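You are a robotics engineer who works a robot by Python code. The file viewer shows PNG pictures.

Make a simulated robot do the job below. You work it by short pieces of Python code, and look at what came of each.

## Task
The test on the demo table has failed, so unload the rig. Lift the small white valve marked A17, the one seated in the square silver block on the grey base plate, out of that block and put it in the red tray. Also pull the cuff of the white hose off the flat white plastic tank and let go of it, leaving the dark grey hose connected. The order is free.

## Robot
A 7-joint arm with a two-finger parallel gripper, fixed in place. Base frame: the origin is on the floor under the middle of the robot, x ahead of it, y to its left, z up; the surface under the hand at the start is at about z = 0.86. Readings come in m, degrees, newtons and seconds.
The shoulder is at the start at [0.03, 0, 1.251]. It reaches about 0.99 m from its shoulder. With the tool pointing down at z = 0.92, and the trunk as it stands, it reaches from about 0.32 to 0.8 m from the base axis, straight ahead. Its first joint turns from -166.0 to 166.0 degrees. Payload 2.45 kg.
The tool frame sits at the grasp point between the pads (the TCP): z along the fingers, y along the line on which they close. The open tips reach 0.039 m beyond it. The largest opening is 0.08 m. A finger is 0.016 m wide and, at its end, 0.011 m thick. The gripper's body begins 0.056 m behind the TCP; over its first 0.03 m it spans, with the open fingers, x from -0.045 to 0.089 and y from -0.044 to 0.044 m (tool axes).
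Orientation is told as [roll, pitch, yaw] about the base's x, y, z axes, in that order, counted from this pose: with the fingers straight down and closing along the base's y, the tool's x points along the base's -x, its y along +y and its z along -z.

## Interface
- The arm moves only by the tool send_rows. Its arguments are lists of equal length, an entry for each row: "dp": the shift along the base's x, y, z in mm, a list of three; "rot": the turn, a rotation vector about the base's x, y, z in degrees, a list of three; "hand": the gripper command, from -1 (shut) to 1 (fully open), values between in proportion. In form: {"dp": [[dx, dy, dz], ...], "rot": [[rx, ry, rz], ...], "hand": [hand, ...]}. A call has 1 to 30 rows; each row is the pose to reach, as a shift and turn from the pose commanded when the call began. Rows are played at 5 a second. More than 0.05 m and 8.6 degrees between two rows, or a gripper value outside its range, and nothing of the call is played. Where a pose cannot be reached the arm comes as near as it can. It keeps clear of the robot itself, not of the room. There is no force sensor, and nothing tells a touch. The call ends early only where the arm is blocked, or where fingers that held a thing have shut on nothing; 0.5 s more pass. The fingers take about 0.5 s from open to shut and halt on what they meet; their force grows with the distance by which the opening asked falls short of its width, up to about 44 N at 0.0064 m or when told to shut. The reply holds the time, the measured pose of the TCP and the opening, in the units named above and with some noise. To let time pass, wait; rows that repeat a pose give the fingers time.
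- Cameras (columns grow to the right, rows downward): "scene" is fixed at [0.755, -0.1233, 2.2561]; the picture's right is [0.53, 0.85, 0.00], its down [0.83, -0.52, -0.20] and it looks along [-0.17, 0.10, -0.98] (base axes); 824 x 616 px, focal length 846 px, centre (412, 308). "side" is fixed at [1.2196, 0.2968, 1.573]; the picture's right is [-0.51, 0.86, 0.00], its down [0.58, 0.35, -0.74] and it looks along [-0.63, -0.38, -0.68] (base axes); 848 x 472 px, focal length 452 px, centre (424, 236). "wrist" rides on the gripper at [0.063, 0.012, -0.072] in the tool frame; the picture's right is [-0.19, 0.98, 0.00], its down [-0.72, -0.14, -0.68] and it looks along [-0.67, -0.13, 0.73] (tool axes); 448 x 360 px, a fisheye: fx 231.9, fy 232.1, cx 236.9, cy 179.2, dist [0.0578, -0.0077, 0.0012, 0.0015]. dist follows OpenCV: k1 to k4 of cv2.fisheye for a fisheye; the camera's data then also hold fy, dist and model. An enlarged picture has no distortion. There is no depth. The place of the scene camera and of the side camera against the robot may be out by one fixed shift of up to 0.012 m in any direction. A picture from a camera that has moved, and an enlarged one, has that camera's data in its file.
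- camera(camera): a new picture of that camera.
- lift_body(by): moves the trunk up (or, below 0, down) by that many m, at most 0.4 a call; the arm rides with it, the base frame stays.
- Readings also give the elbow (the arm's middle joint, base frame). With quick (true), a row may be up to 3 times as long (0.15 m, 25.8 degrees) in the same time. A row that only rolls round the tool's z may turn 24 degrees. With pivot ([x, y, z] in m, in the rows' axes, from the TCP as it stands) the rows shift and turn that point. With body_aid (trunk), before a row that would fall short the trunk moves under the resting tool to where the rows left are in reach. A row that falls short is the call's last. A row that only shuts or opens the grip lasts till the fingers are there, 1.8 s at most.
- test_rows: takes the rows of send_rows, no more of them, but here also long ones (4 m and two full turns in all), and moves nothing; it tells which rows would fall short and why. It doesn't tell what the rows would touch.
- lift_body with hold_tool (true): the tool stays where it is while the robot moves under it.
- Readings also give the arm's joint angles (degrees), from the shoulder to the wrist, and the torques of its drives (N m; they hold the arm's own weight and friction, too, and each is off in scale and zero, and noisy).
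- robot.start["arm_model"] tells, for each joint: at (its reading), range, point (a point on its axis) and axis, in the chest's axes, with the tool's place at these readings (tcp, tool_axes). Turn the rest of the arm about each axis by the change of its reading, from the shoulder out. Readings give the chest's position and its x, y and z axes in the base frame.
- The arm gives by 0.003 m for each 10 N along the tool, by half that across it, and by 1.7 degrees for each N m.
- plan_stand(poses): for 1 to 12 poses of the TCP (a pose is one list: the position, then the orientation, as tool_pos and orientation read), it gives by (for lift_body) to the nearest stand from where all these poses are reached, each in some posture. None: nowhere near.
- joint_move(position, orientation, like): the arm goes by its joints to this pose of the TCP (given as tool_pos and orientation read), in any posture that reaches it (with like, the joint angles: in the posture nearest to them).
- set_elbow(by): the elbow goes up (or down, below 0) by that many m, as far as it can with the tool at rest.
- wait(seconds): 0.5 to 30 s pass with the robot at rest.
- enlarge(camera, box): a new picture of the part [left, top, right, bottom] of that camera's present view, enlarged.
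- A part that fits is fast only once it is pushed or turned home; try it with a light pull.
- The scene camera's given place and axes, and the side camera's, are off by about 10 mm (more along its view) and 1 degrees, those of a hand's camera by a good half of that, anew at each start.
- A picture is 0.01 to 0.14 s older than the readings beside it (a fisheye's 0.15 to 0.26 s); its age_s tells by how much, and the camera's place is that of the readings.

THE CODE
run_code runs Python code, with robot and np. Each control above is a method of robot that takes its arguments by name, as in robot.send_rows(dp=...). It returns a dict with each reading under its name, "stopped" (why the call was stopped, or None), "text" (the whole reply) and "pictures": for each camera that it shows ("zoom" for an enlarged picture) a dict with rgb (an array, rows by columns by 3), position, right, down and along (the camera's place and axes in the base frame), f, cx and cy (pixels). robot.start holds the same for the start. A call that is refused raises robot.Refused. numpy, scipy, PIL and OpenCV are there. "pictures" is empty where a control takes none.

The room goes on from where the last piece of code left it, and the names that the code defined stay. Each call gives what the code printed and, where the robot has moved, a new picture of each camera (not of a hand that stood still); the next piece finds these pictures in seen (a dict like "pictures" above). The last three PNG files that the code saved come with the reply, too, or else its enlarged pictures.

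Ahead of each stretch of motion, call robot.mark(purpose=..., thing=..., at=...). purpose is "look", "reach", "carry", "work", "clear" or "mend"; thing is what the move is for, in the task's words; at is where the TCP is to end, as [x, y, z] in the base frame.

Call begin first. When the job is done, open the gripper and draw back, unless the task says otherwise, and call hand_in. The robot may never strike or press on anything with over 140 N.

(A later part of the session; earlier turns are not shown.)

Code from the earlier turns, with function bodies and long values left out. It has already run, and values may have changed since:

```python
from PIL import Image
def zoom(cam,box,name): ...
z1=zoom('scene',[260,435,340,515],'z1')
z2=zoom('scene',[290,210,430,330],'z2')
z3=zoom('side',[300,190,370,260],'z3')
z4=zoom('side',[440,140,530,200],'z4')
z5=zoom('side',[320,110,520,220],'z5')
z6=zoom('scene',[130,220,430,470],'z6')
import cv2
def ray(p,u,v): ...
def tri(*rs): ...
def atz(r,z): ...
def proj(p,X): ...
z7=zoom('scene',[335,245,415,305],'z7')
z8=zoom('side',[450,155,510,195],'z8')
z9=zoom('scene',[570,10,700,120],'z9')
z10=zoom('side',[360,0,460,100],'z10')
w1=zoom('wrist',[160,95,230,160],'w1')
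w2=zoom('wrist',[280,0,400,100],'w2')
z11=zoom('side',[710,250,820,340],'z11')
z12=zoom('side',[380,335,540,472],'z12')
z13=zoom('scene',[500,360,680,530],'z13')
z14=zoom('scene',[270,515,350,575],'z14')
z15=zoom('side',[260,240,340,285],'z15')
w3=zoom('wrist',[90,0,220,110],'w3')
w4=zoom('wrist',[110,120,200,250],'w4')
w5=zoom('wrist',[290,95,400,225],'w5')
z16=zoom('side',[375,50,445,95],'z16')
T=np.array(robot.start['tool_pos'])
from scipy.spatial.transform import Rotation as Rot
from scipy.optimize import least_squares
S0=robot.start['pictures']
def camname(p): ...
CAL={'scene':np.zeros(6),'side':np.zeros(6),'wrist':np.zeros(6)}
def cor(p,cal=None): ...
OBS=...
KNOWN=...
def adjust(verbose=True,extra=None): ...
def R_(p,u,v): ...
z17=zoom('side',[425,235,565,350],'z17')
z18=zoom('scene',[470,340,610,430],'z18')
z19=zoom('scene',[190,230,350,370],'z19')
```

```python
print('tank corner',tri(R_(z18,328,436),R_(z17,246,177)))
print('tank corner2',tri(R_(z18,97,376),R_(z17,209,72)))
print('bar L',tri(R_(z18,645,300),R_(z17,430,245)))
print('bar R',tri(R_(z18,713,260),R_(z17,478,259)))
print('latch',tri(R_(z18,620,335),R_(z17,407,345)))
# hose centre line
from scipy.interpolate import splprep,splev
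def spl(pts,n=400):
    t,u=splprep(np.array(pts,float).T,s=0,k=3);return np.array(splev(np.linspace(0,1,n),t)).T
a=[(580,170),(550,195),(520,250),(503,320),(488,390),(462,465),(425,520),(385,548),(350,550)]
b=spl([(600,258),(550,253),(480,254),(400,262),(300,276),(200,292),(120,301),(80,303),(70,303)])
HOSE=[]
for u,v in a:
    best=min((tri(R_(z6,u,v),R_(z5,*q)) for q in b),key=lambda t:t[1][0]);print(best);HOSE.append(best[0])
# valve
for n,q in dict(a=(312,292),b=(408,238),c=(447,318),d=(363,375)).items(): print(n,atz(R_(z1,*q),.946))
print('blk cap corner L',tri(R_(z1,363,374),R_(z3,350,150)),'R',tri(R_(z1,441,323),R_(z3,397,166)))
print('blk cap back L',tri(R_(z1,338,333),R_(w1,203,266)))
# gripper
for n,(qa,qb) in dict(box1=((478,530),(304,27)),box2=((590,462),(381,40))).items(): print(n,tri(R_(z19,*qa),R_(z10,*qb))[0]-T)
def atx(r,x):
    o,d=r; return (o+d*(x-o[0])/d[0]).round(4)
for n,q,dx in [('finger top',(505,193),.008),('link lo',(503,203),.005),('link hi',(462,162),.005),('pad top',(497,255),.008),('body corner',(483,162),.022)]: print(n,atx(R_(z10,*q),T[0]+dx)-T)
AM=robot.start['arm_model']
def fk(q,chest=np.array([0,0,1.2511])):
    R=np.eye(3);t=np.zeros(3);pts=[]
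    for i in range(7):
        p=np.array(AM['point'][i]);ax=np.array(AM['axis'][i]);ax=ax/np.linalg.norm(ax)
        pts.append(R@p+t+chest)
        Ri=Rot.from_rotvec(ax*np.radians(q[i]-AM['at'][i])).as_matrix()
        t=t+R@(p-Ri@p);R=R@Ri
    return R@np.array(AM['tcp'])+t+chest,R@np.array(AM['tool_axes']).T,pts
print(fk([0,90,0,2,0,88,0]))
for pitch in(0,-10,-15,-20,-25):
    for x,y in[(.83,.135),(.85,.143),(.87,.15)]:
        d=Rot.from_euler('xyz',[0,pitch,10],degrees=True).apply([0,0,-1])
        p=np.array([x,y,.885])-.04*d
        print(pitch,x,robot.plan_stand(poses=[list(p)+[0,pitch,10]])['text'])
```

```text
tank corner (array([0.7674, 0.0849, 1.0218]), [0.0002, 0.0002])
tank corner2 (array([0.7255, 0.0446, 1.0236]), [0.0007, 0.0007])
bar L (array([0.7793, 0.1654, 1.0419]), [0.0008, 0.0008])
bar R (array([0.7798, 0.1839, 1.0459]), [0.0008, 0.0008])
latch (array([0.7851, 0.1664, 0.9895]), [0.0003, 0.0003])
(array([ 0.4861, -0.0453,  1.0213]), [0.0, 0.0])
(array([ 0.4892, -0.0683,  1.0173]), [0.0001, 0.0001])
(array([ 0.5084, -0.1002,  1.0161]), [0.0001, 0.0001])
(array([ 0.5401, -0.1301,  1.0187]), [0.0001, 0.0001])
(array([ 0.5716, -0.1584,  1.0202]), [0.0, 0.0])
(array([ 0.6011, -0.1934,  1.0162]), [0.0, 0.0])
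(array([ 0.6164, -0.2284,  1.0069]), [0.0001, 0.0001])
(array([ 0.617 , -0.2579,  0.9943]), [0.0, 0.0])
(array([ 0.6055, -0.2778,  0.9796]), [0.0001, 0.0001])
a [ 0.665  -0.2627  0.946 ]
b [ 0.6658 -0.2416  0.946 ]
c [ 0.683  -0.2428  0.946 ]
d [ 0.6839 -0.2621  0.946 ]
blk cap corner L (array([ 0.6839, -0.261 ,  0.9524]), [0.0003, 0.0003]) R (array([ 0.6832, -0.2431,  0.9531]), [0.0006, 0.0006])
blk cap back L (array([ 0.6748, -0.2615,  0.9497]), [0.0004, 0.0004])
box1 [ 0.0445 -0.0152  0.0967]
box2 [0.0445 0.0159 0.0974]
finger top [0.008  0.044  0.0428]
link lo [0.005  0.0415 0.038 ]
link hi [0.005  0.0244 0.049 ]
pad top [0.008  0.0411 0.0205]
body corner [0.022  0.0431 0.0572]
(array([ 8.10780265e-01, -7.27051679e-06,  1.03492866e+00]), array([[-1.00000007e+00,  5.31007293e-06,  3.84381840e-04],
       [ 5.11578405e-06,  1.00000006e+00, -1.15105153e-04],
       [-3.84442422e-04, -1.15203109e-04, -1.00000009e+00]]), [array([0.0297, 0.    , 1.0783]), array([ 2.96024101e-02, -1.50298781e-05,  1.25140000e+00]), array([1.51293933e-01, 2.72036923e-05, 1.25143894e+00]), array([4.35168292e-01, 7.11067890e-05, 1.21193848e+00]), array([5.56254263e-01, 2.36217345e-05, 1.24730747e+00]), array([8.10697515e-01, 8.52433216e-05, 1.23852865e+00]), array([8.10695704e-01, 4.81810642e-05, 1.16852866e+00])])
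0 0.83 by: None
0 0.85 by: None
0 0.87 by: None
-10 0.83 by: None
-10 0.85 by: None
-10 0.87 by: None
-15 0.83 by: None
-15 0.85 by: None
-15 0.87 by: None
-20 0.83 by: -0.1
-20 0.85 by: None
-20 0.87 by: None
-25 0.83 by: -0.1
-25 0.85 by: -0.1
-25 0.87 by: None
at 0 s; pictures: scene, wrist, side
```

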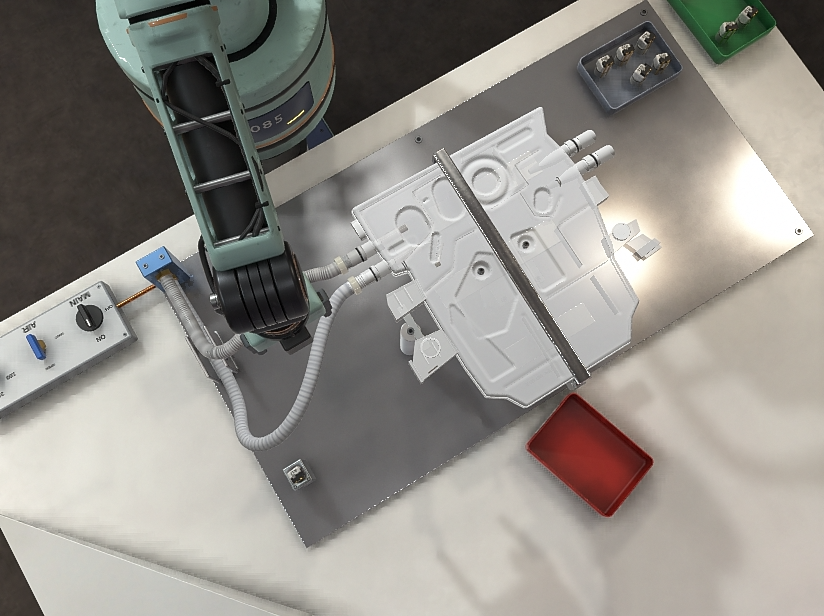

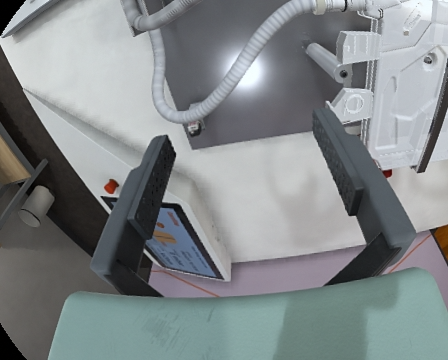

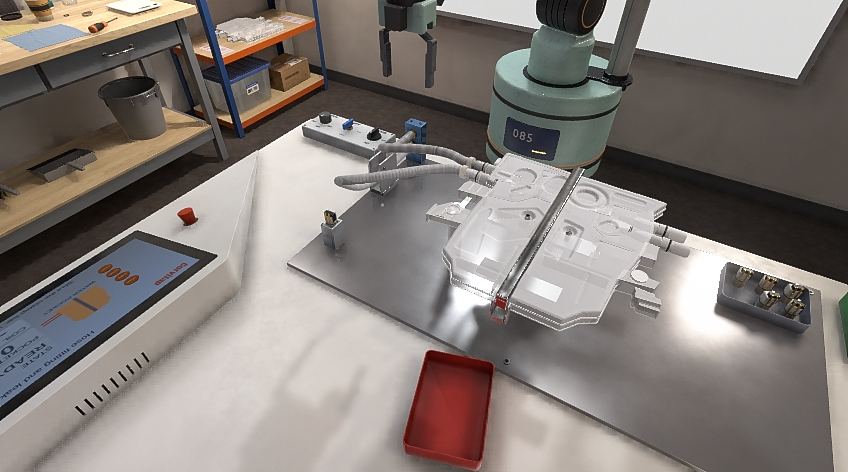

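```python
sc=S0['scene']
from matplotlib.path import Path
```

```text
Traceback (most recent call last):
  File "code11", line 2, in <module>
    from matplotlib.path import Path
ModuleNotFoundError: No module named 'matplotlib'
at 0 s; pictures: none, as the robot has not moved
```

```python
sc=S0['scene']
print('ear',tri(R_(z7,528,514),R_(z8,240,333)),tri(R_(z2,557,502),R_(z4,213,390)),tri(R_(z2,548,434),R_(z4,260,340)))
outl=[(352,212),(401,274),(417,274),(420,281),(386,294),(387,306),(395,321),(405,322),(409,362),(422,383),(456,356),(486,397),(507,399),(526,408),(631,346),(639,300),(540,108)]
poly=np.array([atz(R_(sc,*q),1.022)[:2] for q in outl]);print(poly)
g=[]
for x in np.arange(.38,.8,.006):
    for y in np.arange(-.06,.33,.006):
        if cv2.pointPolygonTest((poly*1000).astype(np.float32),(x*1000,y*1000),True)>-2:
            g+=[(x,y,1.035),(x,y,1.008)]
for x in np.arange(.38,.79,.005):
    for y in(.16,.175,.19): g.append((x,y,1.048))
for z in np.arange(.98,1.05,.005):
    for y in(.158,.175,.192): g.append((.79,y,z))
TANK=np.array(g)
HP=spl(list(HOSE)+[[.58,-.285,.955],[.53,-.275,.93],[.47,-.275,.92]],120)
R0=np.diag([-1.,1,-1])
def Rtool(tilt,az):
    # fingers lean by tilt toward azimuth az; camera on the upper side
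    return Rot.from_euler('z',az-90,degrees=True).as_matrix()@Rot.from_euler('x',tilt,degrees=True).as_matrix()@Rot.from_euler('z',-90,degrees=True).as_matrix()@R0
def eul(R): return Rot.from_matrix(R@R0.T).as_euler('xyz',degrees=True)
def Rof(e): return Rot.from_euler('xyz',e,degrees=True).as_matrix()@R0
def sdbox(Q,lo,hi):
    c=(np.array(lo)+hi)/2;h=(np.array(hi)-lo)/2;d=np.abs(Q-c)-h
    return np.linalg.norm(np.maximum(d,0),axis=1)+np.minimum(d.max(1),0)
def handclear(p,R,pts,w=.04,ext=.047):
    Q=(pts-p)@R
    o={}
    o['fing']=min(sdbox(Q*[1,s,1],[-.008,w/2,-.045],[.008,w/2+.016,ext]).min() for s in(1,-1))
    o['body']=sdbox(Q,[-.024,-.044,-.115],[.024,.044,-.056]).min()
    o['box']=sdbox(Q,[-.045,-.017,-.1],[0,.017,-.056]).min()
    o['cam']=sdbox(Q,[0,-.03,-.125],[.095,.04,-.056]).min()
    r=np.hypot(Q[:,0],Q[:,1]);dz=np.maximum(np.abs(Q[:,2]+.155)-.05,0)
    o['j7']=np.hypot(np.maximum(r-.045,0),dz).min()
    o['j6']=np.linalg.norm(Q-[0,0,-.2036],axis=1).min()-.06
    return o
def seg(pts,a,b):
    t=np.clip((pts-a)@(b-a)/((b-a)@(b-a)),0,1);return np.linalg.norm(pts-a-t[:,None]*(b-a),axis=1).min()
c0=np.array([.822,.074]);ex=np.array([.953,.302]);ey=np.array([-.302,.953])
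for sz in(1.251,1.2,1.15):
  for tilt in(30,35,40,45,50,55):
    best=None
    for az in range(20,95,5):
        R=Rtool(tilt,az)
        for a in np.arange(.03,.11,.005):
            for b in(.03,.04):
                G=np.r_[c0+a*ex+b*ey,.886];p=G-.04*R[:,2];W=p-.2036*R[:,2];S=np.array([.03,0,sz])
                re=np.linalg.norm(W-S)
                if re>.768: continue
                o=handclear(p,R,TANK);o['fore']=seg(TANK,W,(W+S)/2+[0,0,.06])-.05
                m=min(o.values())
                if best is None or m>best[0]: best=(round(m,4),az,round(a,3),b,G.round(3),W.round(3),round(re,3),min(o,key=o.get))
    print(sz,tilt,best)
```

```text
ear (array([ 0.5271, -0.0072,  1.0273]), [0.0054, 0.0054]) (array([ 0.5431, -0.0132,  1.019 ]), [0.0048, 0.0048]) (array([ 0.5269, -0.0071,  1.0273]), [0.0061, 0.0061])
[[ 3.875e-01  1.960e-02]
 [ 5.071e-01  3.290e-02]
 [ 5.194e-01  5.320e-02]
 [ 5.308e-01  5.140e-02]
 [ 5.215e-01 -1.600e-03]
 [ 5.377e-01 -9.600e-03]
 [ 5.630e-01 -1.120e-02]
 [ 5.718e-01  6.000e-04]
 [ 6.251e-01 -2.510e-02]
 [ 6.609e-01 -2.490e-02]
 [ 6.531e-01  3.780e-02]
 [ 7.260e-01  4.330e-02]
 [ 7.442e-01  6.760e-02]
 [ 7.693e-01  8.400e-02]
 [ 7.734e-01  2.641e-01]
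 [ 7.228e-01  3.128e-01]
 [ 3.935e-01  3.525e-01]]
1.251 30 (np.float64(0.0048), 55, np.float64(0.04), 0.03, array([0.851, 0.115, 0.886]), array([0.781, 0.015, 1.097]), np.float64(0.767), 'body')
1.251 35 (np.float64(0.0077), 55, np.float64(0.045), 0.03, array([0.856, 0.116, 0.886]), array([0.776, 0.002, 1.086]), np.float64(0.764), 'j7')
1.251 40 (np.float64(0.0151), 65, np.float64(0.03), 0.03, array([0.842, 0.112, 0.886]), array([ 0.775, -0.03 ,  1.073]), np.float64(0.767), 'body')
1.251 45 (np.float64(0.0149), 65, np.float64(0.03), 0.03, array([0.842, 0.112, 0.886]), array([ 0.769, -0.044,  1.058]), np.float64(0.765), 'fore')
1.251 50 (np.float64(0.0052), 65, np.float64(0.03), 0.03, array([0.842, 0.112, 0.886]), array([ 0.763, -0.057,  1.043]), np.float64(0.764), 'fore')
1.251 55 (np.float64(-0.0005), 65, np.float64(0.03), 0.03, array([0.842, 0.112, 0.886]), array([ 0.757, -0.069,  1.026]), np.float64(0.764), 'fore')
1.2 30 (np.float64(0.0109), 60, np.float64(0.04), 0.03, array([0.851, 0.115, 0.886]), array([0.79 , 0.009, 1.097]), np.float64(0.767), 'body')
1.2 35 (np.float64(0.0142), 60, np.float64(0.045), 0.03, array([0.856, 0.116, 0.886]), array([ 0.786, -0.005,  1.086]), np.float64(0.765), 'body')
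1.2 40 (np.float64(0.021), 60, np.float64(0.055), 0.03, array([0.865, 0.119, 0.886]), array([ 0.787, -0.016,  1.073]), np.float64(0.768), 'body')
1.2 45 (np.float64(0.0146), 70, np.float64(0.03), 0.03, array([0.842, 0.112, 0.886]), array([ 0.783, -0.05 ,  1.058]), np.float64(0.767), 'fore')
1.2 50 (np.float64(0.0067), 70, np.float64(0.03), 0.03, array([0.842, 0.112, 0.886]), array([ 0.778, -0.064,  1.043]), np.float64(0.767), 'fore')
1.2 55 (np.float64(0.0026), 70, np.float64(0.03), 0.03, array([0.842, 0.112, 0.886]), array([ 0.773, -0.076,  1.026]), np.float64(0.767), 'fore')
1.15 30 (np.float64(0.0138), 60, np.float64(0.045), 0.03, array([0.856, 0.116, 0.886]), array([0.795, 0.011, 1.097]), np.float64(0.767), 'j7')
1.15 35 (np.float64(0.0192), 55, np.float64(0.065), 0.03, array([0.875, 0.122, 0.886]), array([0.795, 0.008, 1.086]), np.float64(0.767), 'j7')
1.15 40 (np.float64(0.02), 55, np.float64(0.07), 0.03, array([0.88 , 0.124, 0.886]), array([ 0.79 , -0.005,  1.073]), np.float64(0.764), 'fore')
1.15 45 (np.float64(0.0089), 55, np.float64(0.085), 0.04, array([0.891, 0.138, 0.886]), array([ 0.792, -0.003,  1.058]), np.float64(0.768), 'fore')
1.15 50 (np.float64(0.0013), 70, np.float64(0.04), 0.03, array([0.851, 0.115, 0.886]), array([ 0.787, -0.061,  1.043]), np.float64(0.767), 'fore')
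1.15 55 (np.float64(-0.0014), 70, np.float64(0.03), 0.03, array([0.842, 0.112, 0.886]), array([ 0.773, -0.076,  1.026]), np.float64(0.757), 'fore')
at 0 s; pictures: none, as the robot has not moved
```

```python
print('torso front',[atz(R_(sc,*q),z) for q in[(300,148),(333,100)] for z in(.8,.95)],'table edge',atz(R_(sc,350,137),.85))
def rows_for(poses,p0,Rc):
    return [list(map(float,(p-p0)*1000)) for p,R in poses],[list(map(float,Rot.from_matrix(R@Rc.T).as_rotvec(degrees=True))) for p,R in poses]
GV=np.array([.6748,-.2535,.936])
for tilt in(35,38):
    Rv=Rtool(tilt,90);pv=GV-.04*Rv[:,2]
    print(tilt,eul(Rv),pv,handclear(pv,Rv,HP,w=.044))
    Rt=Rtool(tilt,55);pt=np.array([.872,.124,.886])-.04*Rt[:,2]
    print(eul(Rt),pt,handclear(pt,Rt,TANK))
    for dz in(0,.09):
        u=np.array([0,0,dz])
        dp,rot=rows_for([(pv+u+[0,0,.08],Rv),(pv+u,Rv),(pv+u+[0,0,.06],Rv),(pt+u+[0,0,.06],Rt),(pt+u,Rt)],T,R0)
        print(dz,robot.test_rows(dp=dp,rot=rot,hand=[1]*len(dp))['text'])
```

```text
torso front [array([0.1692, 0.0256, 0.8   ]), array([0.2301, 0.0108, 0.95  ]), array([0.12 , 0.123, 0.8  ]), array([0.186 , 0.0981, 0.95  ])] table edge [0.2168 0.1052 0.85  ]
35 [ 6.36110936e-15  3.50000000e+01 -9.00000000e+01] [ 0.6748     -0.27644306  0.96876608] {'fing': np.float64(0.025802730802346963), 'body': np.float64(0.04767717874288256), 'box': np.float64(0.06589506518537394), 'cam': np.float64(0.05352081276691047), 'j7': np.float64(0.09583742717206567), 'j6': np.float64(0.1429222305885918)}
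[   0.   35. -125.] [0.8588404  0.10520615 0.91876608] {'fing': np.float64(0.059066941173743955), 'body': np.float64(0.016610451063435054), 'box': np.float64(0.04530839893761066), 'cam': np.float64(0.030982712941864006), 'j7': np.float64(0.015799305629620897), 'j6': np.float64(0.028259626992770487)}
0 every row is in reach
0.09 every row is in reach
38 [ 6.36110936e-15  3.80000000e+01 -9.00000000e+01] [ 0.6748     -0.27812646  0.96752043] {'fing': np.float64(0.02690868631799384), 'body': np.float64(0.04897227315225906), 'box': np.float64(0.06732829433135014), 'cam': np.float64(0.05487242034005144), 'j7': np.float64(0.09697028768403866), 'j6': np.float64(0.1441320914915496)}
[   0.   38. -125.] [0.85787484 0.10382719 0.91752043] {'fing': np.float64(0.06145282980658541), 'body': np.float64(0.016610451063435033), 'box': np.float64(0.045431789744950976), 'cam': np.float64(0.030610451063435032), 'j7': np.float64(0.01569424866363059), 'j6': np.float64(0.025677204205245316)}
0 every row is in reach
0.09 every row is in reach
at 0 s; pictures: scene, wrist, side
```

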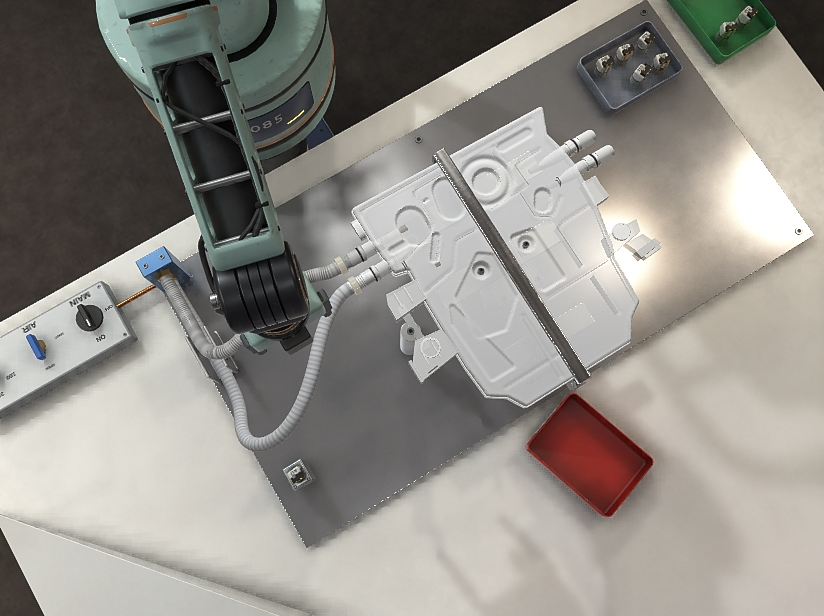

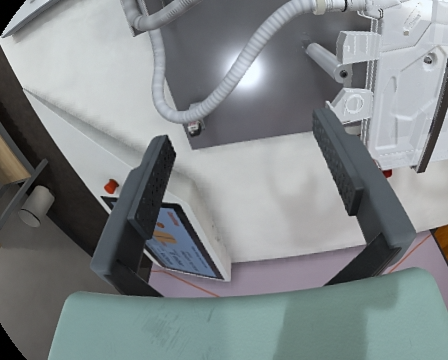

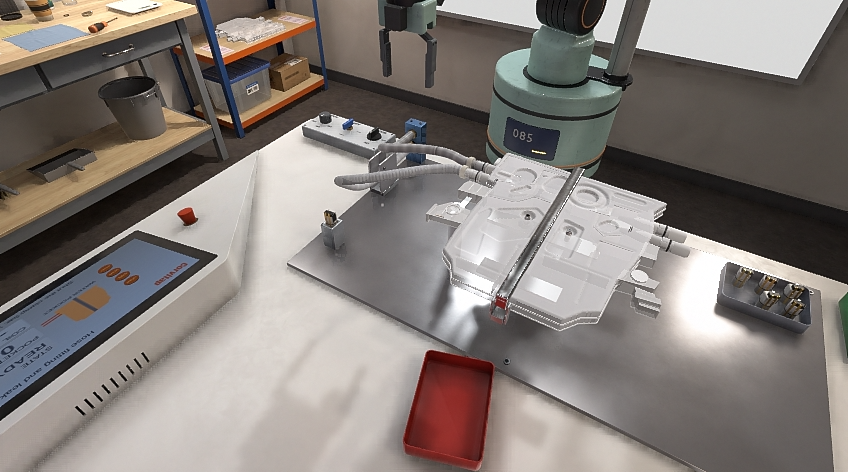

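```python
for tilt,az in((35,55),(38,55),(38,60)):
  Rv=Rtool(tilt,90);pv=GV-.04*Rv[:,2];Rt=Rtool(tilt,az)
  for dz in(0,.06,.1):
    u=np.array([0,0,dz]);last=None
    for x in np.arange(.865,.92,.005):
        pt=np.array([x,.128,.886])-.04*Rt[:,2]
        dp,rot=rows_for([(pv+u+[0,0,.06],Rv),(pt+u+[0,0,.06],Rt),(pt+u,Rt)],T,R0)
        t=robot.test_rows(dp=dp,rot=rot,hand=[1]*len(dp))['text']
        if not t.startswith('every'): break
        W=pt-.2036*Rt[:,2];last=(round(x,3),W.round(3),round(np.linalg.norm(W-[.03,0,1.251-dz]),3),round(min(handclear(pt,Rt,TANK).values()),3))
    print(tilt,az,dz,last,t[:150])
```

```text
35 55 0 (np.float64(0.875), array([0.795, 0.014, 1.086]), np.float64(0.783), np.float64(0.016)) would fall short: row 3 (row 3: the arm is stretched; short by 0.009 m and 0.0 degrees; the last pose is in reach with the trunk moved by -0.05 m; wit
35 55 0.06 (np.float64(0.89), array([0.81 , 0.014, 1.086]), np.float64(0.787), np.float64(0.028)) would fall short: row 3 (row 3: the arm is stretched; short by 0.04 m and 0.0 degrees; the last pose is in reach with the trunk moved by -0.1 m; with 
35 55 0.1 (np.float64(0.89), array([0.81 , 0.014, 1.086]), np.float64(0.783), np.float64(0.028)) would fall short: row 3 (row 3: the arm is stretched; short by 0.01 m and 0.0 degrees; the last pose is in reach with the trunk moved by -0.05 m; with
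38 55 0 (np.float64(0.88), array([0.794, 0.005, 1.078]), np.float64(0.783), np.float64(0.02)) would fall short: row 3 (row 3: the arm is stretched; short by 0.01 m and 0.0 degrees; the last pose is in reach with the trunk moved by -0.05 m; with
38 55 0.06 (np.float64(0.89), array([0.804, 0.005, 1.078]), np.float64(0.782), np.float64(0.028)) would fall short: row 3 (row 3: the arm is stretched; short by 0.01 m and 0.0 degrees; the last pose is in reach with the trunk moved by -0.05 m; with
38 55 0.1 (np.float64(0.895), array([0.809, 0.005, 1.078]), np.float64(0.782), np.float64(0.032)) would fall short: row 3 (row 3: the arm is stretched; short by 0.01 m and 0.0 degrees; the last pose is in reach with the trunk moved by -0.05 m; with
38 60 0 (np.float64(0.87), array([ 0.795, -0.002,  1.078]), np.float64(0.784), np.float64(0.02)) would fall short: row 3 (row 3: the arm is stretched; short by 0.011 m and 0.0 degrees; the last pose is in reach with the trunk moved by -0.05 m; wit
38 60 0.06 (np.float64(0.88), array([ 0.805, -0.002,  1.078]), np.float64(0.783), np.float64(0.028)) would fall short: row 3 (row 3: the arm is stretched; short by 0.01 m and 0.0 degrees; the last pose is in reach with the trunk moved by -0.05 m; with
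38 60 0.1 (np.float64(0.885), array([ 0.81 , -0.002,  1.078]), np.float64(0.783), np.float64(0.033)) would fall short: row 3 (row 3: the arm is stretched; short by 0.02 m and 0.0 degrees; the last pose is in reach with the trunk moved by -0.05 m; with
at 0 s; pictures: scene, wrist, side
```

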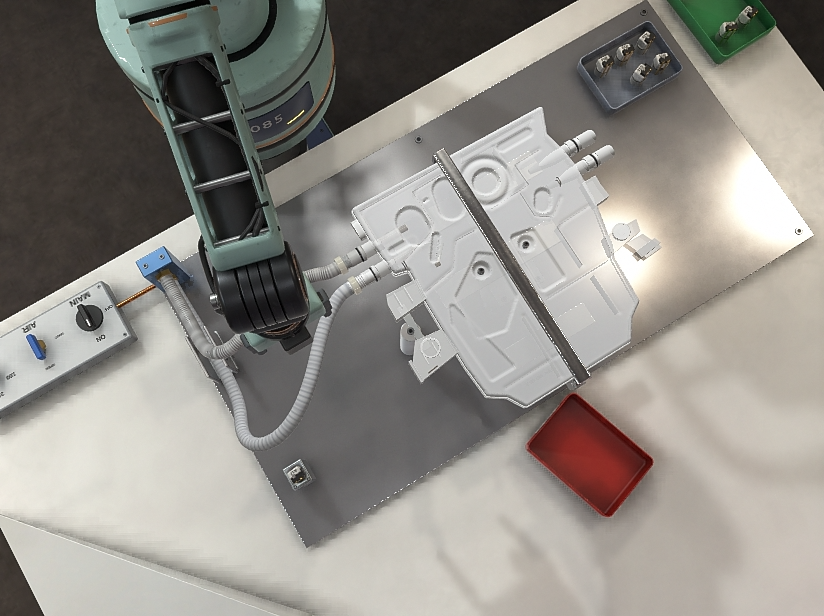

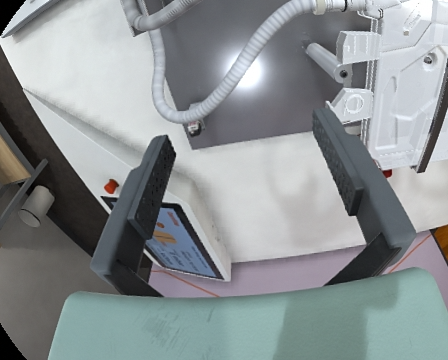

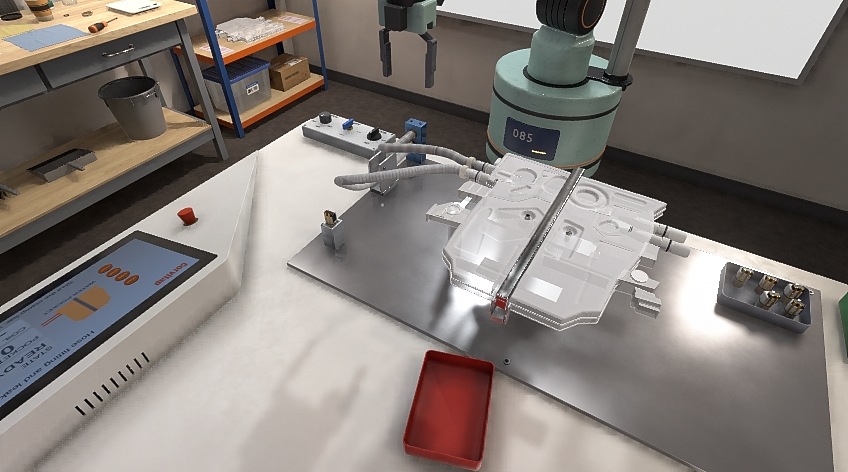

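```python
from scipy.spatial.transform import Slerp
from math import comb
def bez(cp,s):
    n=len(cp)-1;return sum(comb(n,i)*s**i*(1-s)**(n-i)*np.array(c,float) for i,c in enumerate(cp))
def ease(t,a=.25):
    v=1/(1-a)
    return v*t*t/(2*a) if t<a else (1-v*(1-t)**2/(2*a) if t>1-a else v*(t-a/2))
def path(cp,Ra,Rb,n,r0=0,r1=1):
    ss=np.linspace(0,1,300);pts=np.array([bez(cp,s) for s in ss]);L=np.r_[0,np.cumsum(np.linalg.norm(np.diff(pts,axis=0),axis=1))]
    sl=Slerp([0,1],Rot.from_matrix([Ra,Rb]));out=[]
    for i in range(1,n+1):
        t=i/n;s=np.interp(ease(t)*L[-1],L,ss)
        out.append((bez(cp,s),sl(np.clip(ease(np.clip((t-r0)/(r1-r0),0,1)),0,1)).as_matrix()))
    return out
def hv(w): return float(np.clip(w/.04-1,-1,1))
def show(r): print({k:r[k] for k in('stopped','t','tool_pos','orientation','width','joint angles','joint torques','elbow','chest position')})
def go(poses,hand,test=False):
    global PC,RC
    dp,rot=rows_for(poses,PC,RC)
    if np.isscalar(hand): hand=[hand]*len(dp)
    hand=[float(h) for h in hand]
    if test: print(robot.test_rows(dp=dp,rot=rot,hand=hand)['text']);return
    r=robot.send_rows(dp=dp,rot=rot,hand=hand);show(r)
    if r['stopped']: print(r['text'])
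    PC,RC=poses[-1];print('cmd',PC.round(4),eul(RC).round(1));return r
def steps(ps,p0,Ra):
    q=[(p0,Ra)]+ps
    return max(np.linalg.norm(a[0]-b[0]) for a,b in zip(q,q[1:])),max(np.degrees(Rot.from_matrix(a[1]@b[1].T).magnitude()) for a,b in zip(q,q[1:]))
Rv=Rtool(37,90);pv=GV-.04*Rv[:,2]
pre=pv+[0,-.018,.045]
p0=T-[0,0,.09]
ps=path([p0,[.63,-.24,1.15],pre+[0,0,.09],pre],R0,Rv,18,0,.95)
print(steps(ps,p0,R0))
ws=np.interp(np.arange(18),[0,10],[.08,.04])
for (p,R),w in zip(ps,ws): print(p.round(3),round(min(handclear(p,R,HP,w=w).values()),3),round(np.linalg.norm(p-.2036*R[:,2]-[.03,0,1.161]),3))
dp,rot=rows_for(ps,p0,R0);print(robot.test_rows(dp=dp,rot=rot,hand=[1]*18)['text'])
```

```text
(np.float64(0.0211798332906651), np.float64(7.468105927395739))
[ 0.537 -0.141  1.162] 0.099 0.566
[ 0.542 -0.146  1.161] 0.098 0.574
[ 0.55  -0.155  1.16 ] 0.097 0.588
[ 0.561 -0.167  1.157] 0.094 0.608
[ 0.575 -0.182  1.154] 0.091 0.631
[ 0.589 -0.197  1.15 ] 0.089 0.654
[ 0.602 -0.212  1.144] 0.085 0.676
[ 0.616 -0.227  1.137] 0.08 0.697
[ 0.629 -0.241  1.128] 0.074 0.716
[ 0.64  -0.255  1.117] 0.067 0.733
[ 0.651 -0.268  1.104] 0.059 0.747
[ 0.66  -0.278  1.088] 0.048 0.758
[ 0.667 -0.286  1.069] 0.037 0.765
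[ 0.672 -0.292  1.05 ] 0.026 0.769
[ 0.674 -0.294  1.034] 0.021 0.77
[ 0.675 -0.295  1.022] 0.022 0.769
[ 0.675 -0.296  1.015] 0.024 0.769
[ 0.675 -0.296  1.013] 0.024 0.769
every row is in reach
at 0 s; pictures: scene, wrist, side
```

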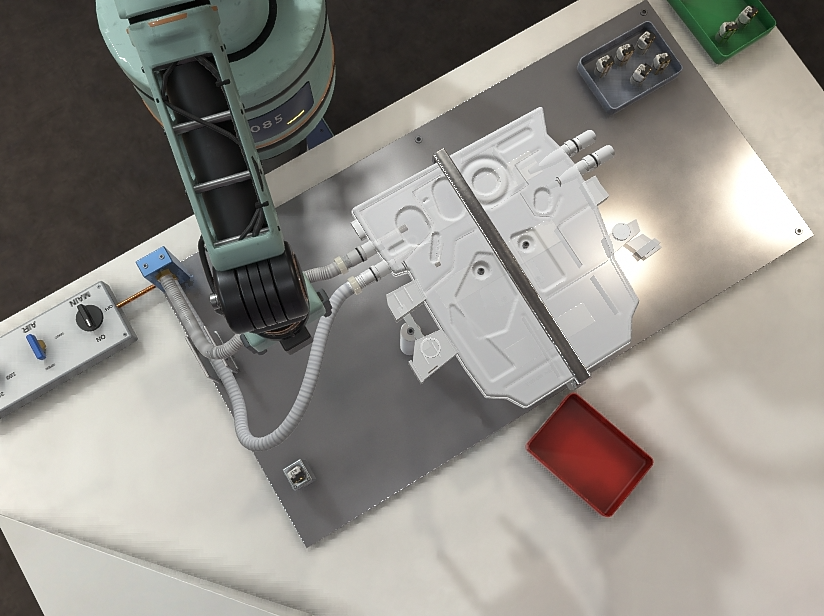

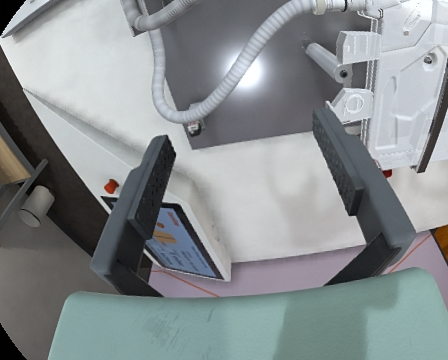

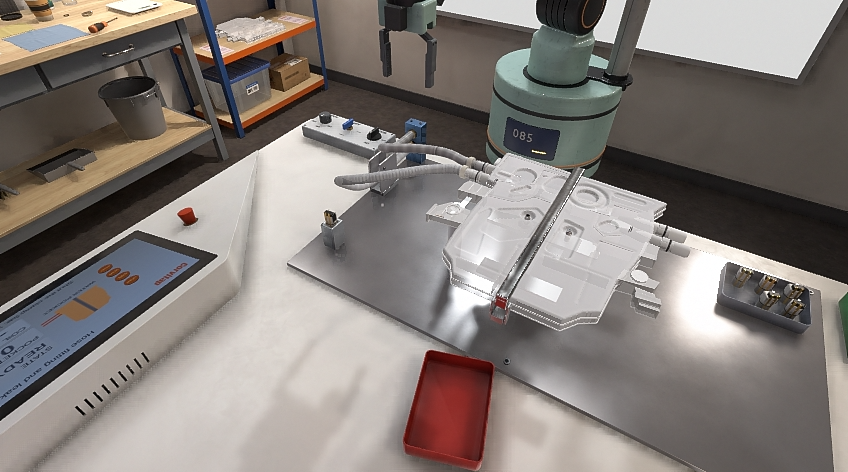

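```python
robot.mark(purpose='reach',thing='small white valve A17',at=[float(v) for v in pv])
r=robot.lift_body(by=-.09);show(r)
PC=np.array(r['tool_pos']);RC=R0
ps=path([PC,[.63,-.24,1.15],pre+[0,0,.09],pre],R0,Rv,18,0,.95)
r=go(ps,[hv(w) for w in ws])
a1=zoom('side',[270,140,390,260],'a1')
a2=zoom('scene',[230,420,350,520],'a2')
a3=zoom('wrist',[170,60,320,210],'a3')
```

```text
{'stopped': None, 't': 1.8, 'tool_pos': [0.5367, -0.1397, 1.1629], 'orientation': [0.0, 0.0, 0.0], 'width': 0.0799, 'joint angles': [18.0, 21.2, 3.2, 100.0, -1.3, 58.8, -14.3], 'joint torques': [-0.32, -19.06, 1.95, -7.22, 0.03, -0.14, -0.01], 'elbow': [0.2047, -0.0566, 1.5262], 'chest position': [0.0003, 0.0012, 1.1614]}
{'stopped': None, 't': 5.9, 'tool_pos': [0.6734, -0.2964, 1.0101], 'orientation': [-0.2, 36.8, -90.1], 'width': 0.0398, 'joint angles': [32.3, 72.5, -2.7, 34.5, 32.6, 95.1, 52.8], 'joint torques': [-0.5, -33.15, 1.33, -7.5, 0.71, 0.29, -0.08], 'elbow': [0.3638, -0.2149, 1.2457], 'chest position': [0.0003, 0.0011, 1.1613]}
cmd [ 0.6748 -0.2956  1.0129] [  0.  37. -90.]
a1 (472, 848, 3) {'position': array([1.2196, 0.2968, 1.573 ]), 'right': array([-0.5113,  0.8594,  0.    ]), 'down': array([ 0.5818,  0.3461, -0.736 ]), 'along': array([-0.6325, -0.3763, -0.677 ]), 'f': 1777.8, 'cx': 793.7, 'cy': 377.6, 'age_s': 0.102}
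a2 (616, 824, 3) {'position': array([ 0.755 , -0.1233,  2.2561]), 'right': array([0.5313, 0.8472, 0.    ]), 'down': array([ 0.8307, -0.521 , -0.1961]), 'along': array([-0.1662,  0.1042, -0.9806]), 'f': 5212.7, 'cx': 1163.5, 'cy': -689.9, 'age_s': 0.073}
a3 (448, 448, 3) {'position': array([ 0.686 , -0.2913,  1.1064]), 'right': array([ 0.9808, -0.1538, -0.1191]), 'down': array([-0.1405, -0.9836,  0.1131]), 'along': array([-0.1345, -0.0943, -0.9864]), 'f': 620.4, 'cx': 198.0, 'cy': 360.0, 'age_s': 0.236}
at 6 s; pictures: scene, wrist, side, a1.png, a2.png, a3.png
```

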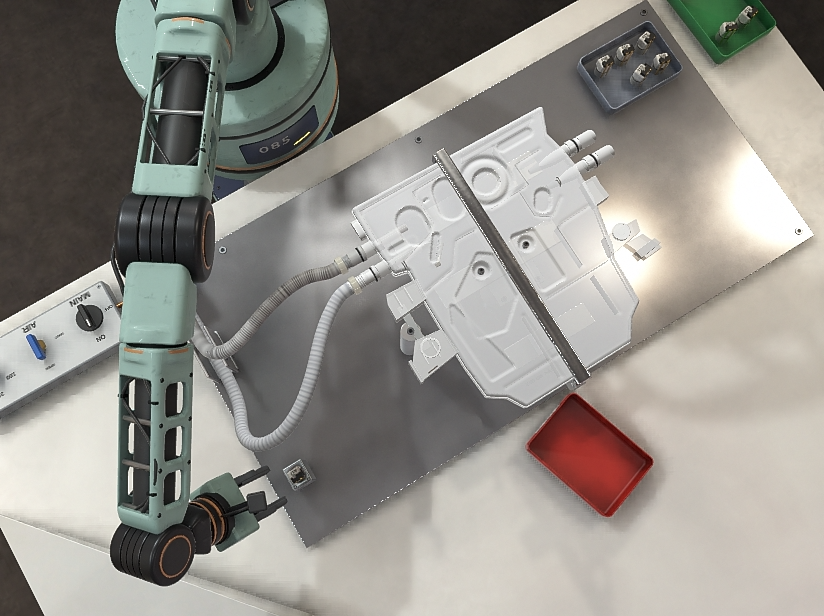

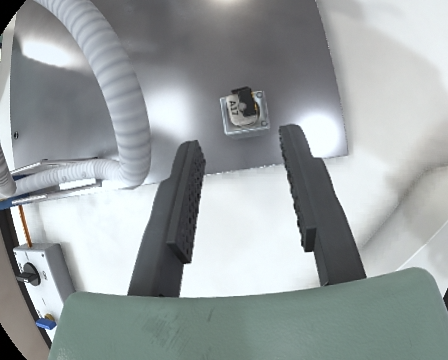

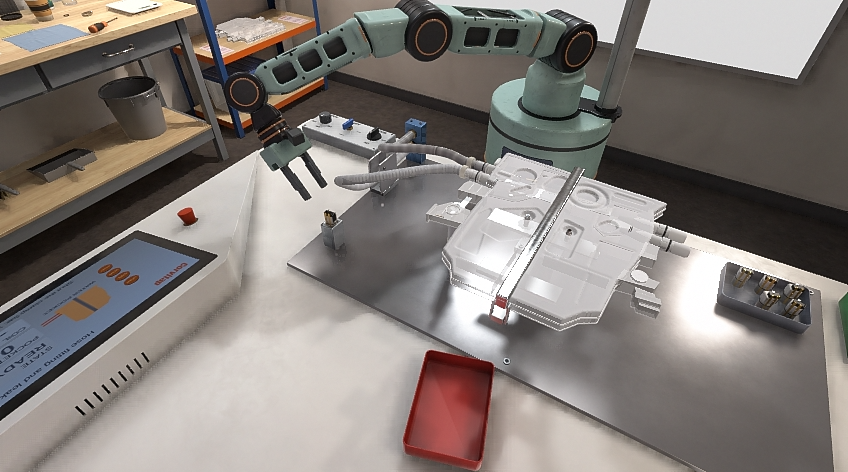

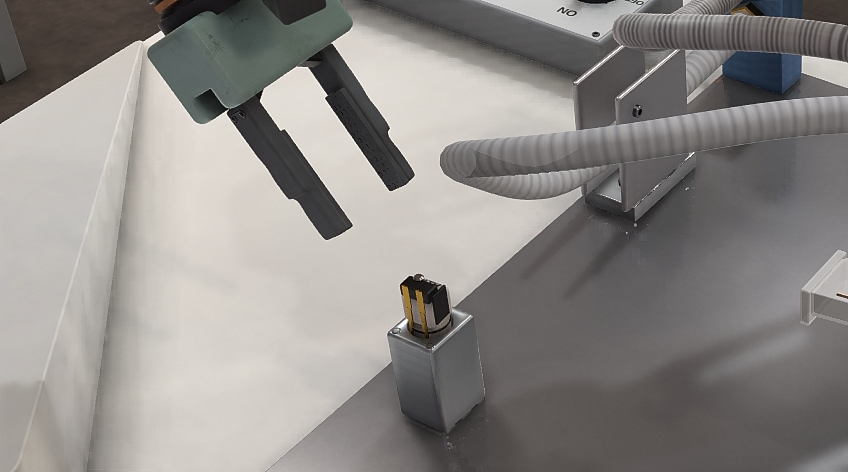

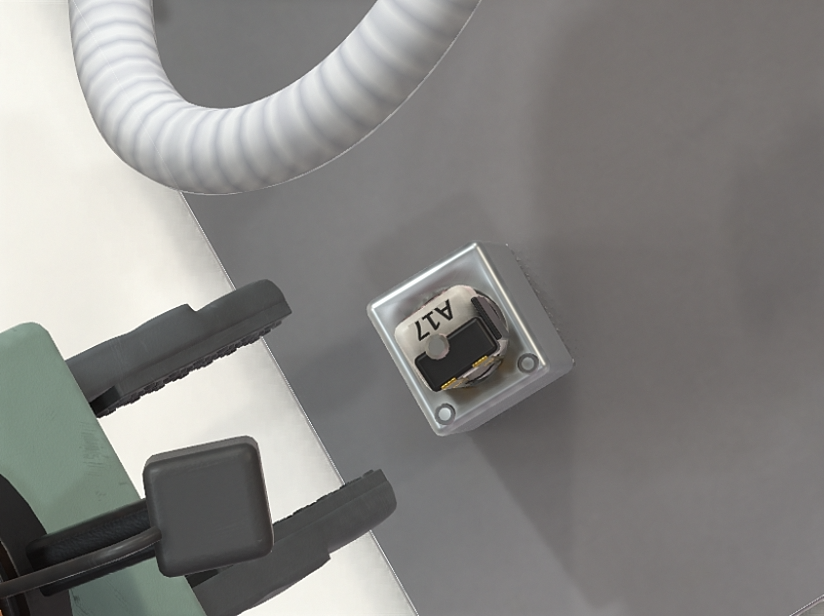

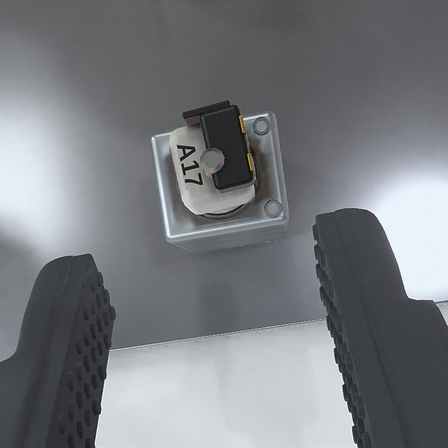

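```python
rs=[robot.camera(camera='wrist') for i in range(4)]
for q in rs: print(q.get('tool_pos'),q.get('orientation'),q.get('t'),q['pictures']['wrist']['position'])
OBS['pin'].append((a3,211,159));OBS['scrR'].append((a3,260,125));OBS['scrL'].append((a3,273,208))
OBS['fLtip']=[(a2,285,298),(a1,414,175),(a3,93,255)]
OBS['fRtip']=[(a2,381,470),(a3,316,215)]
P=adjust()
Rm=Rof(r['orientation']);pm=np.array(r['tool_pos'])
pcam=a3['position']-Rm@[.063,.012,-.072];print('tcp from cam',pcam)
for n in('fLtip','fRtip','pin'): print(n,(P[n]-pm)@Rm,(P[n]-pcam)@Rm)
for n,q in dict(a=(168,130),b=(238,106),c=(255,182),d=(188,214)).items(): print(n,atz(R_(a3,*q),.947))
```

```text
None None None [ 0.686  -0.2913  1.1064]
None None None [ 0.686  -0.2913  1.1064]
None None None [ 0.686  -0.2913  1.1064]
None None None [ 0.686  -0.2913  1.1064]
cost 31.618539423174767 shift [ 0.002   0.0007 -0.0023]
scene [4.  1.1 7.5] [-0.1   0.72 -1.07]
side [-2.9  5.5  2.1] [ 0.09  0.69 -0.51]
wrist [-1.6 -3.7 -3.3] [-0.09  0.23  0.16]
pin [ 0.6763 -0.2539  0.9519] sd [0.6 0.6 1.3] [np.float64(0.1), np.float64(0.7), np.float64(0.1), np.float64(0.8)]
scrR [ 0.6899 -0.2398  0.9183] sd [0.7 0.7 1.4] [np.float64(0.1), np.float64(0.6), np.float64(0.1), np.float64(0.8)]
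scrL [ 0.6899 -0.264   0.9181] sd [0.7 0.7 1.6] [np.float64(0.2), np.float64(0.6), np.float64(0.4)]
plate [ 0.7784 -0.3018  0.8556] sd [1.  1.  1.7] [np.float64(0.4), np.float64(0.5), np.float64(0.1)]
blue1 [ 0.2829 -0.2899  0.9749] sd [1.8 1.6 2.7] [np.float64(0.1), np.float64(0.1)]
blue2 [ 0.2829 -0.2611  0.9748] sd [1.8 1.5 2.7] [np.float64(0.1), np.float64(0.1)]
wring [ 0.4851 -0.0317  1.0191] sd [1.  1.  1.2] [np.float64(0.3), np.float64(0.2), np.float64(0.5)]
woring [ 4.8480e-01 -2.0000e-04  1.0186e+00] sd [1.1 1.1 1.2] [np.float64(0.3), np.float64(0.2), np.float64(0.2)]
gring [ 0.4492 -0.0343  1.0205] sd [1.3 1.2 1.4] [np.float64(0.0), np.float64(0.0)]
goring [ 0.4485 -0.0024  1.0186] sd [1.4 1.3 1.4] [np.float64(0.1), np.float64(0.1)]
post [0.5854 0.0041 1.0108] sd [1.1 1.2 2.2] [np.float64(0.2), np.float64(0.2)]
tab [0.5229 0.0888 1.0305] sd [1.4 1.6 2.2] [np.float64(0.2), np.float64(0.2)]
B04 [0.3412 0.5461 0.9116] sd [3.4 3.5 2.3] [np.float64(0.2), np.float64(0.2)]
A19 [0.341  0.5887 0.9123] sd [3.6 3.7 2.3] [np.float64(0.2), np.float64(0.2)]
A18 [0.3417 0.633  0.9118] sd [3.8 3.9 2.4] [np.float64(0.3), np.float64(0.3)]
C11 [0.3886 0.5919 0.912 ] sd [3.5 3.6 2.4] [np.float64(0.0), np.float64(0.0)]
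B05 [0.3872 0.6349 0.912 ] sd [3.7 3.8 2.5] [np.float64(0.2), np.float64(0.2)]
pscrew [0.2819 0.684  0.8598] sd [4.1 4.3 2.4] [np.float64(0.7), np.float64(0.8)]
guideA [ 0.4792 -0.2922  0.9521] sd [0.8 0.9 1.8] [np.float64(0.2), np.float64(0.0), np.float64(0.2)]
guideB [ 0.4077 -0.2917  0.9524] sd [1.3 1.5 4.1] [np.float64(0.1), np.float64(0.1)]
fLtip [ 0.6511 -0.2744  0.9944] sd [0.7 0.6 1.5] [np.float64(0.1), np.float64(2.7), np.float64(2.8)]
fRtip [ 0.6963 -0.2752  0.9875] sd [0.8 0.7 4.5] [np.float64(0.6), np.float64(0.6)]
[np.float64(1.1), np.float64(0.3), np.float64(1.6), np.float64(1.2), np.float64(1.3), np.float64(0.7), np.float64(0.7)]
tcp from cam [ 0.67373595 -0.29862034  1.01104275]
fLtip [ 0.00821484 -0.02226627  0.02579825] [ 0.00942753 -0.02259881  0.027884  ]
fRtip [0.00351038 0.02299513 0.03074216] [0.00472307 0.02266258 0.0328279 ]
pin [-0.00083338  0.00306731  0.07209022] [0.00037932 0.00273477 0.07417596]
a [ 0.6655 -0.2434  0.947 ]
b [ 0.6839 -0.2409  0.947 ]
c [ 0.6854 -0.2601  0.947 ]
d [ 0.6672 -0.265   0.947 ]
at 6 s; pictures: none, as the robot has not moved
```

```python
del OBS['fLtip'],OBS['fRtip']
P=adjust()
def overlay(p,polys,name,scale=1):
    im=np.ascontiguousarray(p['rgb']).copy();q=cor(p)
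    im=(255*(im/255.)**.7).astype(np.uint8)
    if scale!=1: im=cv2.resize(im,None,fx=scale,fy=scale,interpolation=cv2.INTER_CUBIC)
    for pts,col in polys:
        uv=np.array([proj(q,X) for X in pts])*scale
        cv2.polylines(im,[np.round(uv*16).astype(np.int32)],False,col,1,cv2.LINE_AA,4)
    Image.fromarray(im).save(name+'.png')
def pads(p,R,w,ext=.039,col=(255,0,0)):
    return [([p+R@[x,s*w/2,z] for x,z in[(-.008,ext),(.008,ext),(.008,ext-.06),(-.008,ext-.06),(-.008,ext)]],col) for s in(1,-1)]
a4=robot.enlarge(camera='side',box=[275,150,355,230])['pictures']['zoom']
a5=robot.enlarge(camera='wrist',box=[140,70,350,280])['pictures']['zoom']
for n,p,s in(('o1',a4,1),('o2',a2,1),('o3',a5,2)): overlay(p,pads(pm,Rm,.04),n,s)
```

```text
cost 9.508732178913483 shift [ 0.      0.0005 -0.0027]
scene [ 4.5 -1.2 16.8] [-0.28  0.62 -0.92]
side [-2.8  1.4 10. ] [ 0.01  0.58 -0.31]
wrist [-0.6 -4.  -1.4] [-0.14 -0.07  0.  ]
pin [ 0.6756 -0.2545  0.9544] sd [0.7 0.6 1.4] [np.float64(0.1), np.float64(0.2), np.float64(0.3), np.float64(0.1)]
scrR [ 0.689  -0.2407  0.9211] sd [0.7 0.7 1.5] [np.float64(0.1), np.float64(0.1), np.float64(0.0), np.float64(0.2)]
scrL [ 0.6891 -0.2645  0.9215] sd [0.7 0.7 1.7] [np.float64(0.2), np.float64(0.2), np.float64(0.1)]
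plate [ 0.7765 -0.3026  0.8591] sd [1.1 1.1 1.9] [np.float64(0.2), np.float64(0.2), np.float64(0.1)]
blue1 [ 0.2852 -0.2894  0.9765] sd [1.9 1.6 2.8] [np.float64(0.1), np.float64(0.1)]
blue2 [ 0.2852 -0.2607  0.9764] sd [1.9 1.6 2.7] [np.float64(0.1), np.float64(0.1)]
wring [ 0.4863 -0.0335  1.0205] sd [1.1 1.1 1.2] [np.float64(0.4), np.float64(0.0), np.float64(0.4)]
woring [ 0.486  -0.0024  1.0198] sd [1.1 1.2 1.2] [np.float64(0.4), np.float64(0.4), np.float64(0.2)]
gring [ 0.4507 -0.036   1.0219] sd [1.4 1.2 1.5] [np.float64(0.1), np.float64(0.1)]
goring [ 0.4501 -0.0043  1.02  ] sd [1.5 1.3 1.4] [np.float64(0.0), np.float64(0.0)]
post [0.5858 0.0017 1.0114] sd [1.2 1.3 2.2] [np.float64(0.1), np.float64(0.1)]
tab [0.5239 0.086  1.0304] sd [1.4 1.7 2.2] [np.float64(0.3), np.float64(0.3)]
B04 [0.3456 0.5384 0.9131] sd [3.6 3.7 2.3] [np.float64(0.2), np.float64(0.2)]
A19 [0.3455 0.5806 0.9136] sd [3.8 3.9 2.4] [np.float64(0.2), np.float64(0.2)]
A18 [0.3464 0.6244 0.9132] sd [3.9 4.2 2.4] [np.float64(0.3), np.float64(0.3)]
C11 [0.3927 0.5836 0.9136] sd [3.7 3.9 2.4] [np.float64(0.0), np.float64(0.0)]
B05 [0.3914 0.6261 0.9136] sd [3.8 4.1 2.5] [np.float64(0.2), np.float64(0.2)]
pscrew [0.2875 0.6746 0.8616] sd [4.3 4.6 2.4] [np.float64(0.6), np.float64(0.7)]
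guideA [ 0.48   -0.292   0.9546] sd [0.9 1.  1.9] [np.float64(0.2), np.float64(0.2), np.float64(0.2)]
guideB [ 0.4092 -0.2913  0.9553] sd [1.3 1.5 4.2] [np.float64(0.1), np.float64(0.1)]
[np.float64(0.8), np.float64(0.2), np.float64(1.2), np.float64(1.0), np.float64(0.7), np.float64(0.7), np.float64(0.3)]
at 6 s; pictures: o1.png, o2.png, o3.png
```

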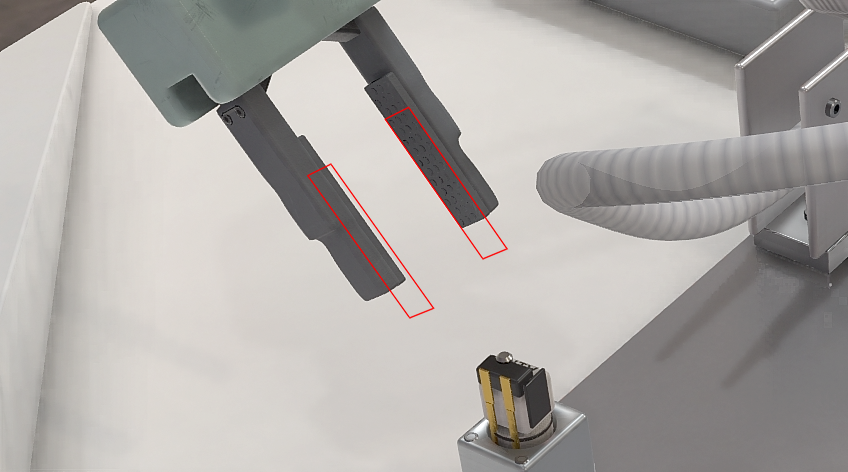

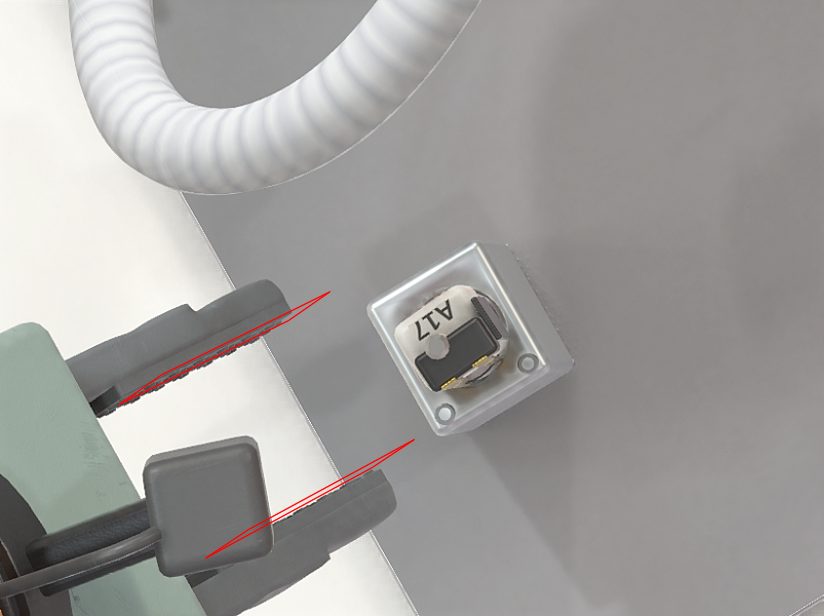

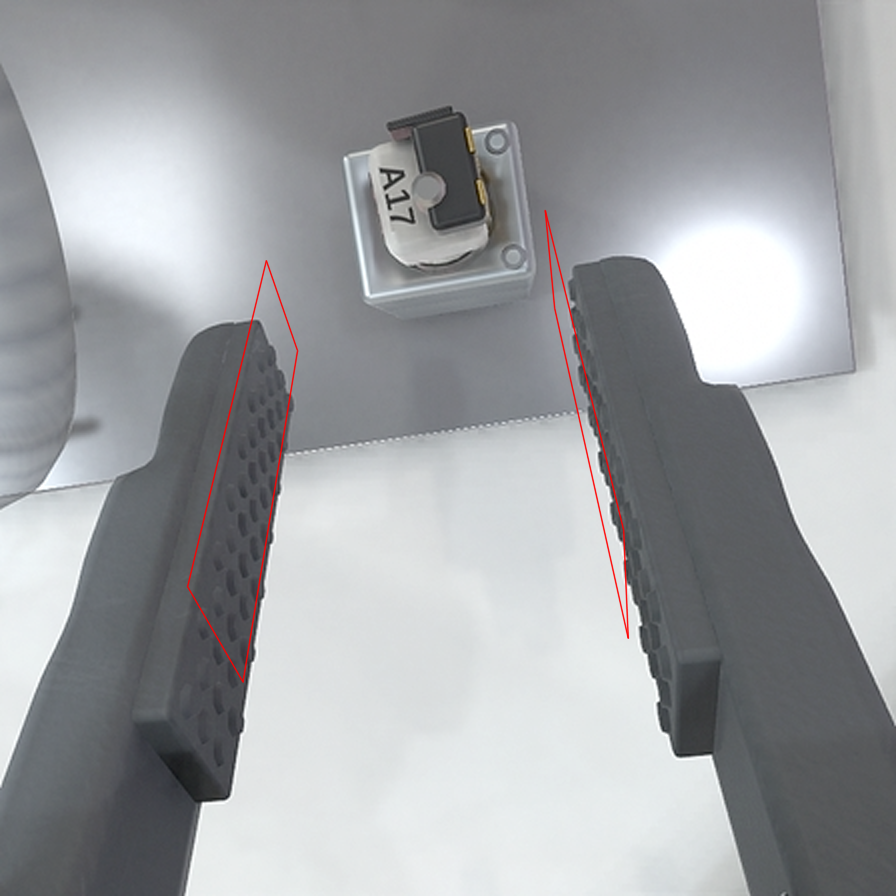

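```python
def onplane(ry,p,R,ax,val):
    o,d=ry;o=(o-p)@R;d=d@R;return (o+d*(val-o[ax])/d[ax]).round(4)
for q,s in[((462,228),-1),((487,217),-1),((405,279),1),((365,85),-1),((388,73),-1)]:
    print(onplane(R_(a4,*q),pm,Rm,1,s*.0208))
for q in[(260,320),(573,265),(168,728),(679,655)]:
    print(onplane(R_(a5,q[0]/2,q[1]/2),pcam,Rm,0,.008))
a6=zoom('side',[205,30,365,205],'a6')
a7=zoom('scene',[90,430,310,600],'a7')
```

```text
[-0.0088 -0.0208  0.0261]
[ 0.008  -0.0208  0.026 ]
[0.0053 0.0208 0.0256]
[-0.0072 -0.0208 -0.0344]
[ 0.0085 -0.0208 -0.0343]
[ 0.008  -0.0198  0.0272]
[0.008  0.0216 0.0276]
[ 0.008  -0.0197 -0.0329]
[ 0.008   0.0217 -0.0313]
a6 (472, 848, 3) {'position': array([1.2196, 0.2968, 1.573 ]), 'right': array([-0.5113,  0.8594,  0.    ]), 'down': array([ 0.5818,  0.3461, -0.736 ]), 'along': array([-0.6325, -0.3763, -0.677 ]), 'f': 1219.1, 'cx': 798.9, 'cy': 555.6, 'age_s': 0.102}
a7 (616, 824, 3) {'position': array([ 0.755 , -0.1233,  2.2561]), 'right': array([0.5313, 0.8472, 0.    ]), 'down': array([ 0.8307, -0.521 , -0.1961]), 'along': array([-0.1662,  0.1042, -0.9806]), 'f': 3066.3, 'cx': 1180.2, 'cy': -442.1, 'age_s': 0.073}
at 6 s; pictures: a6.png, a7.png
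```

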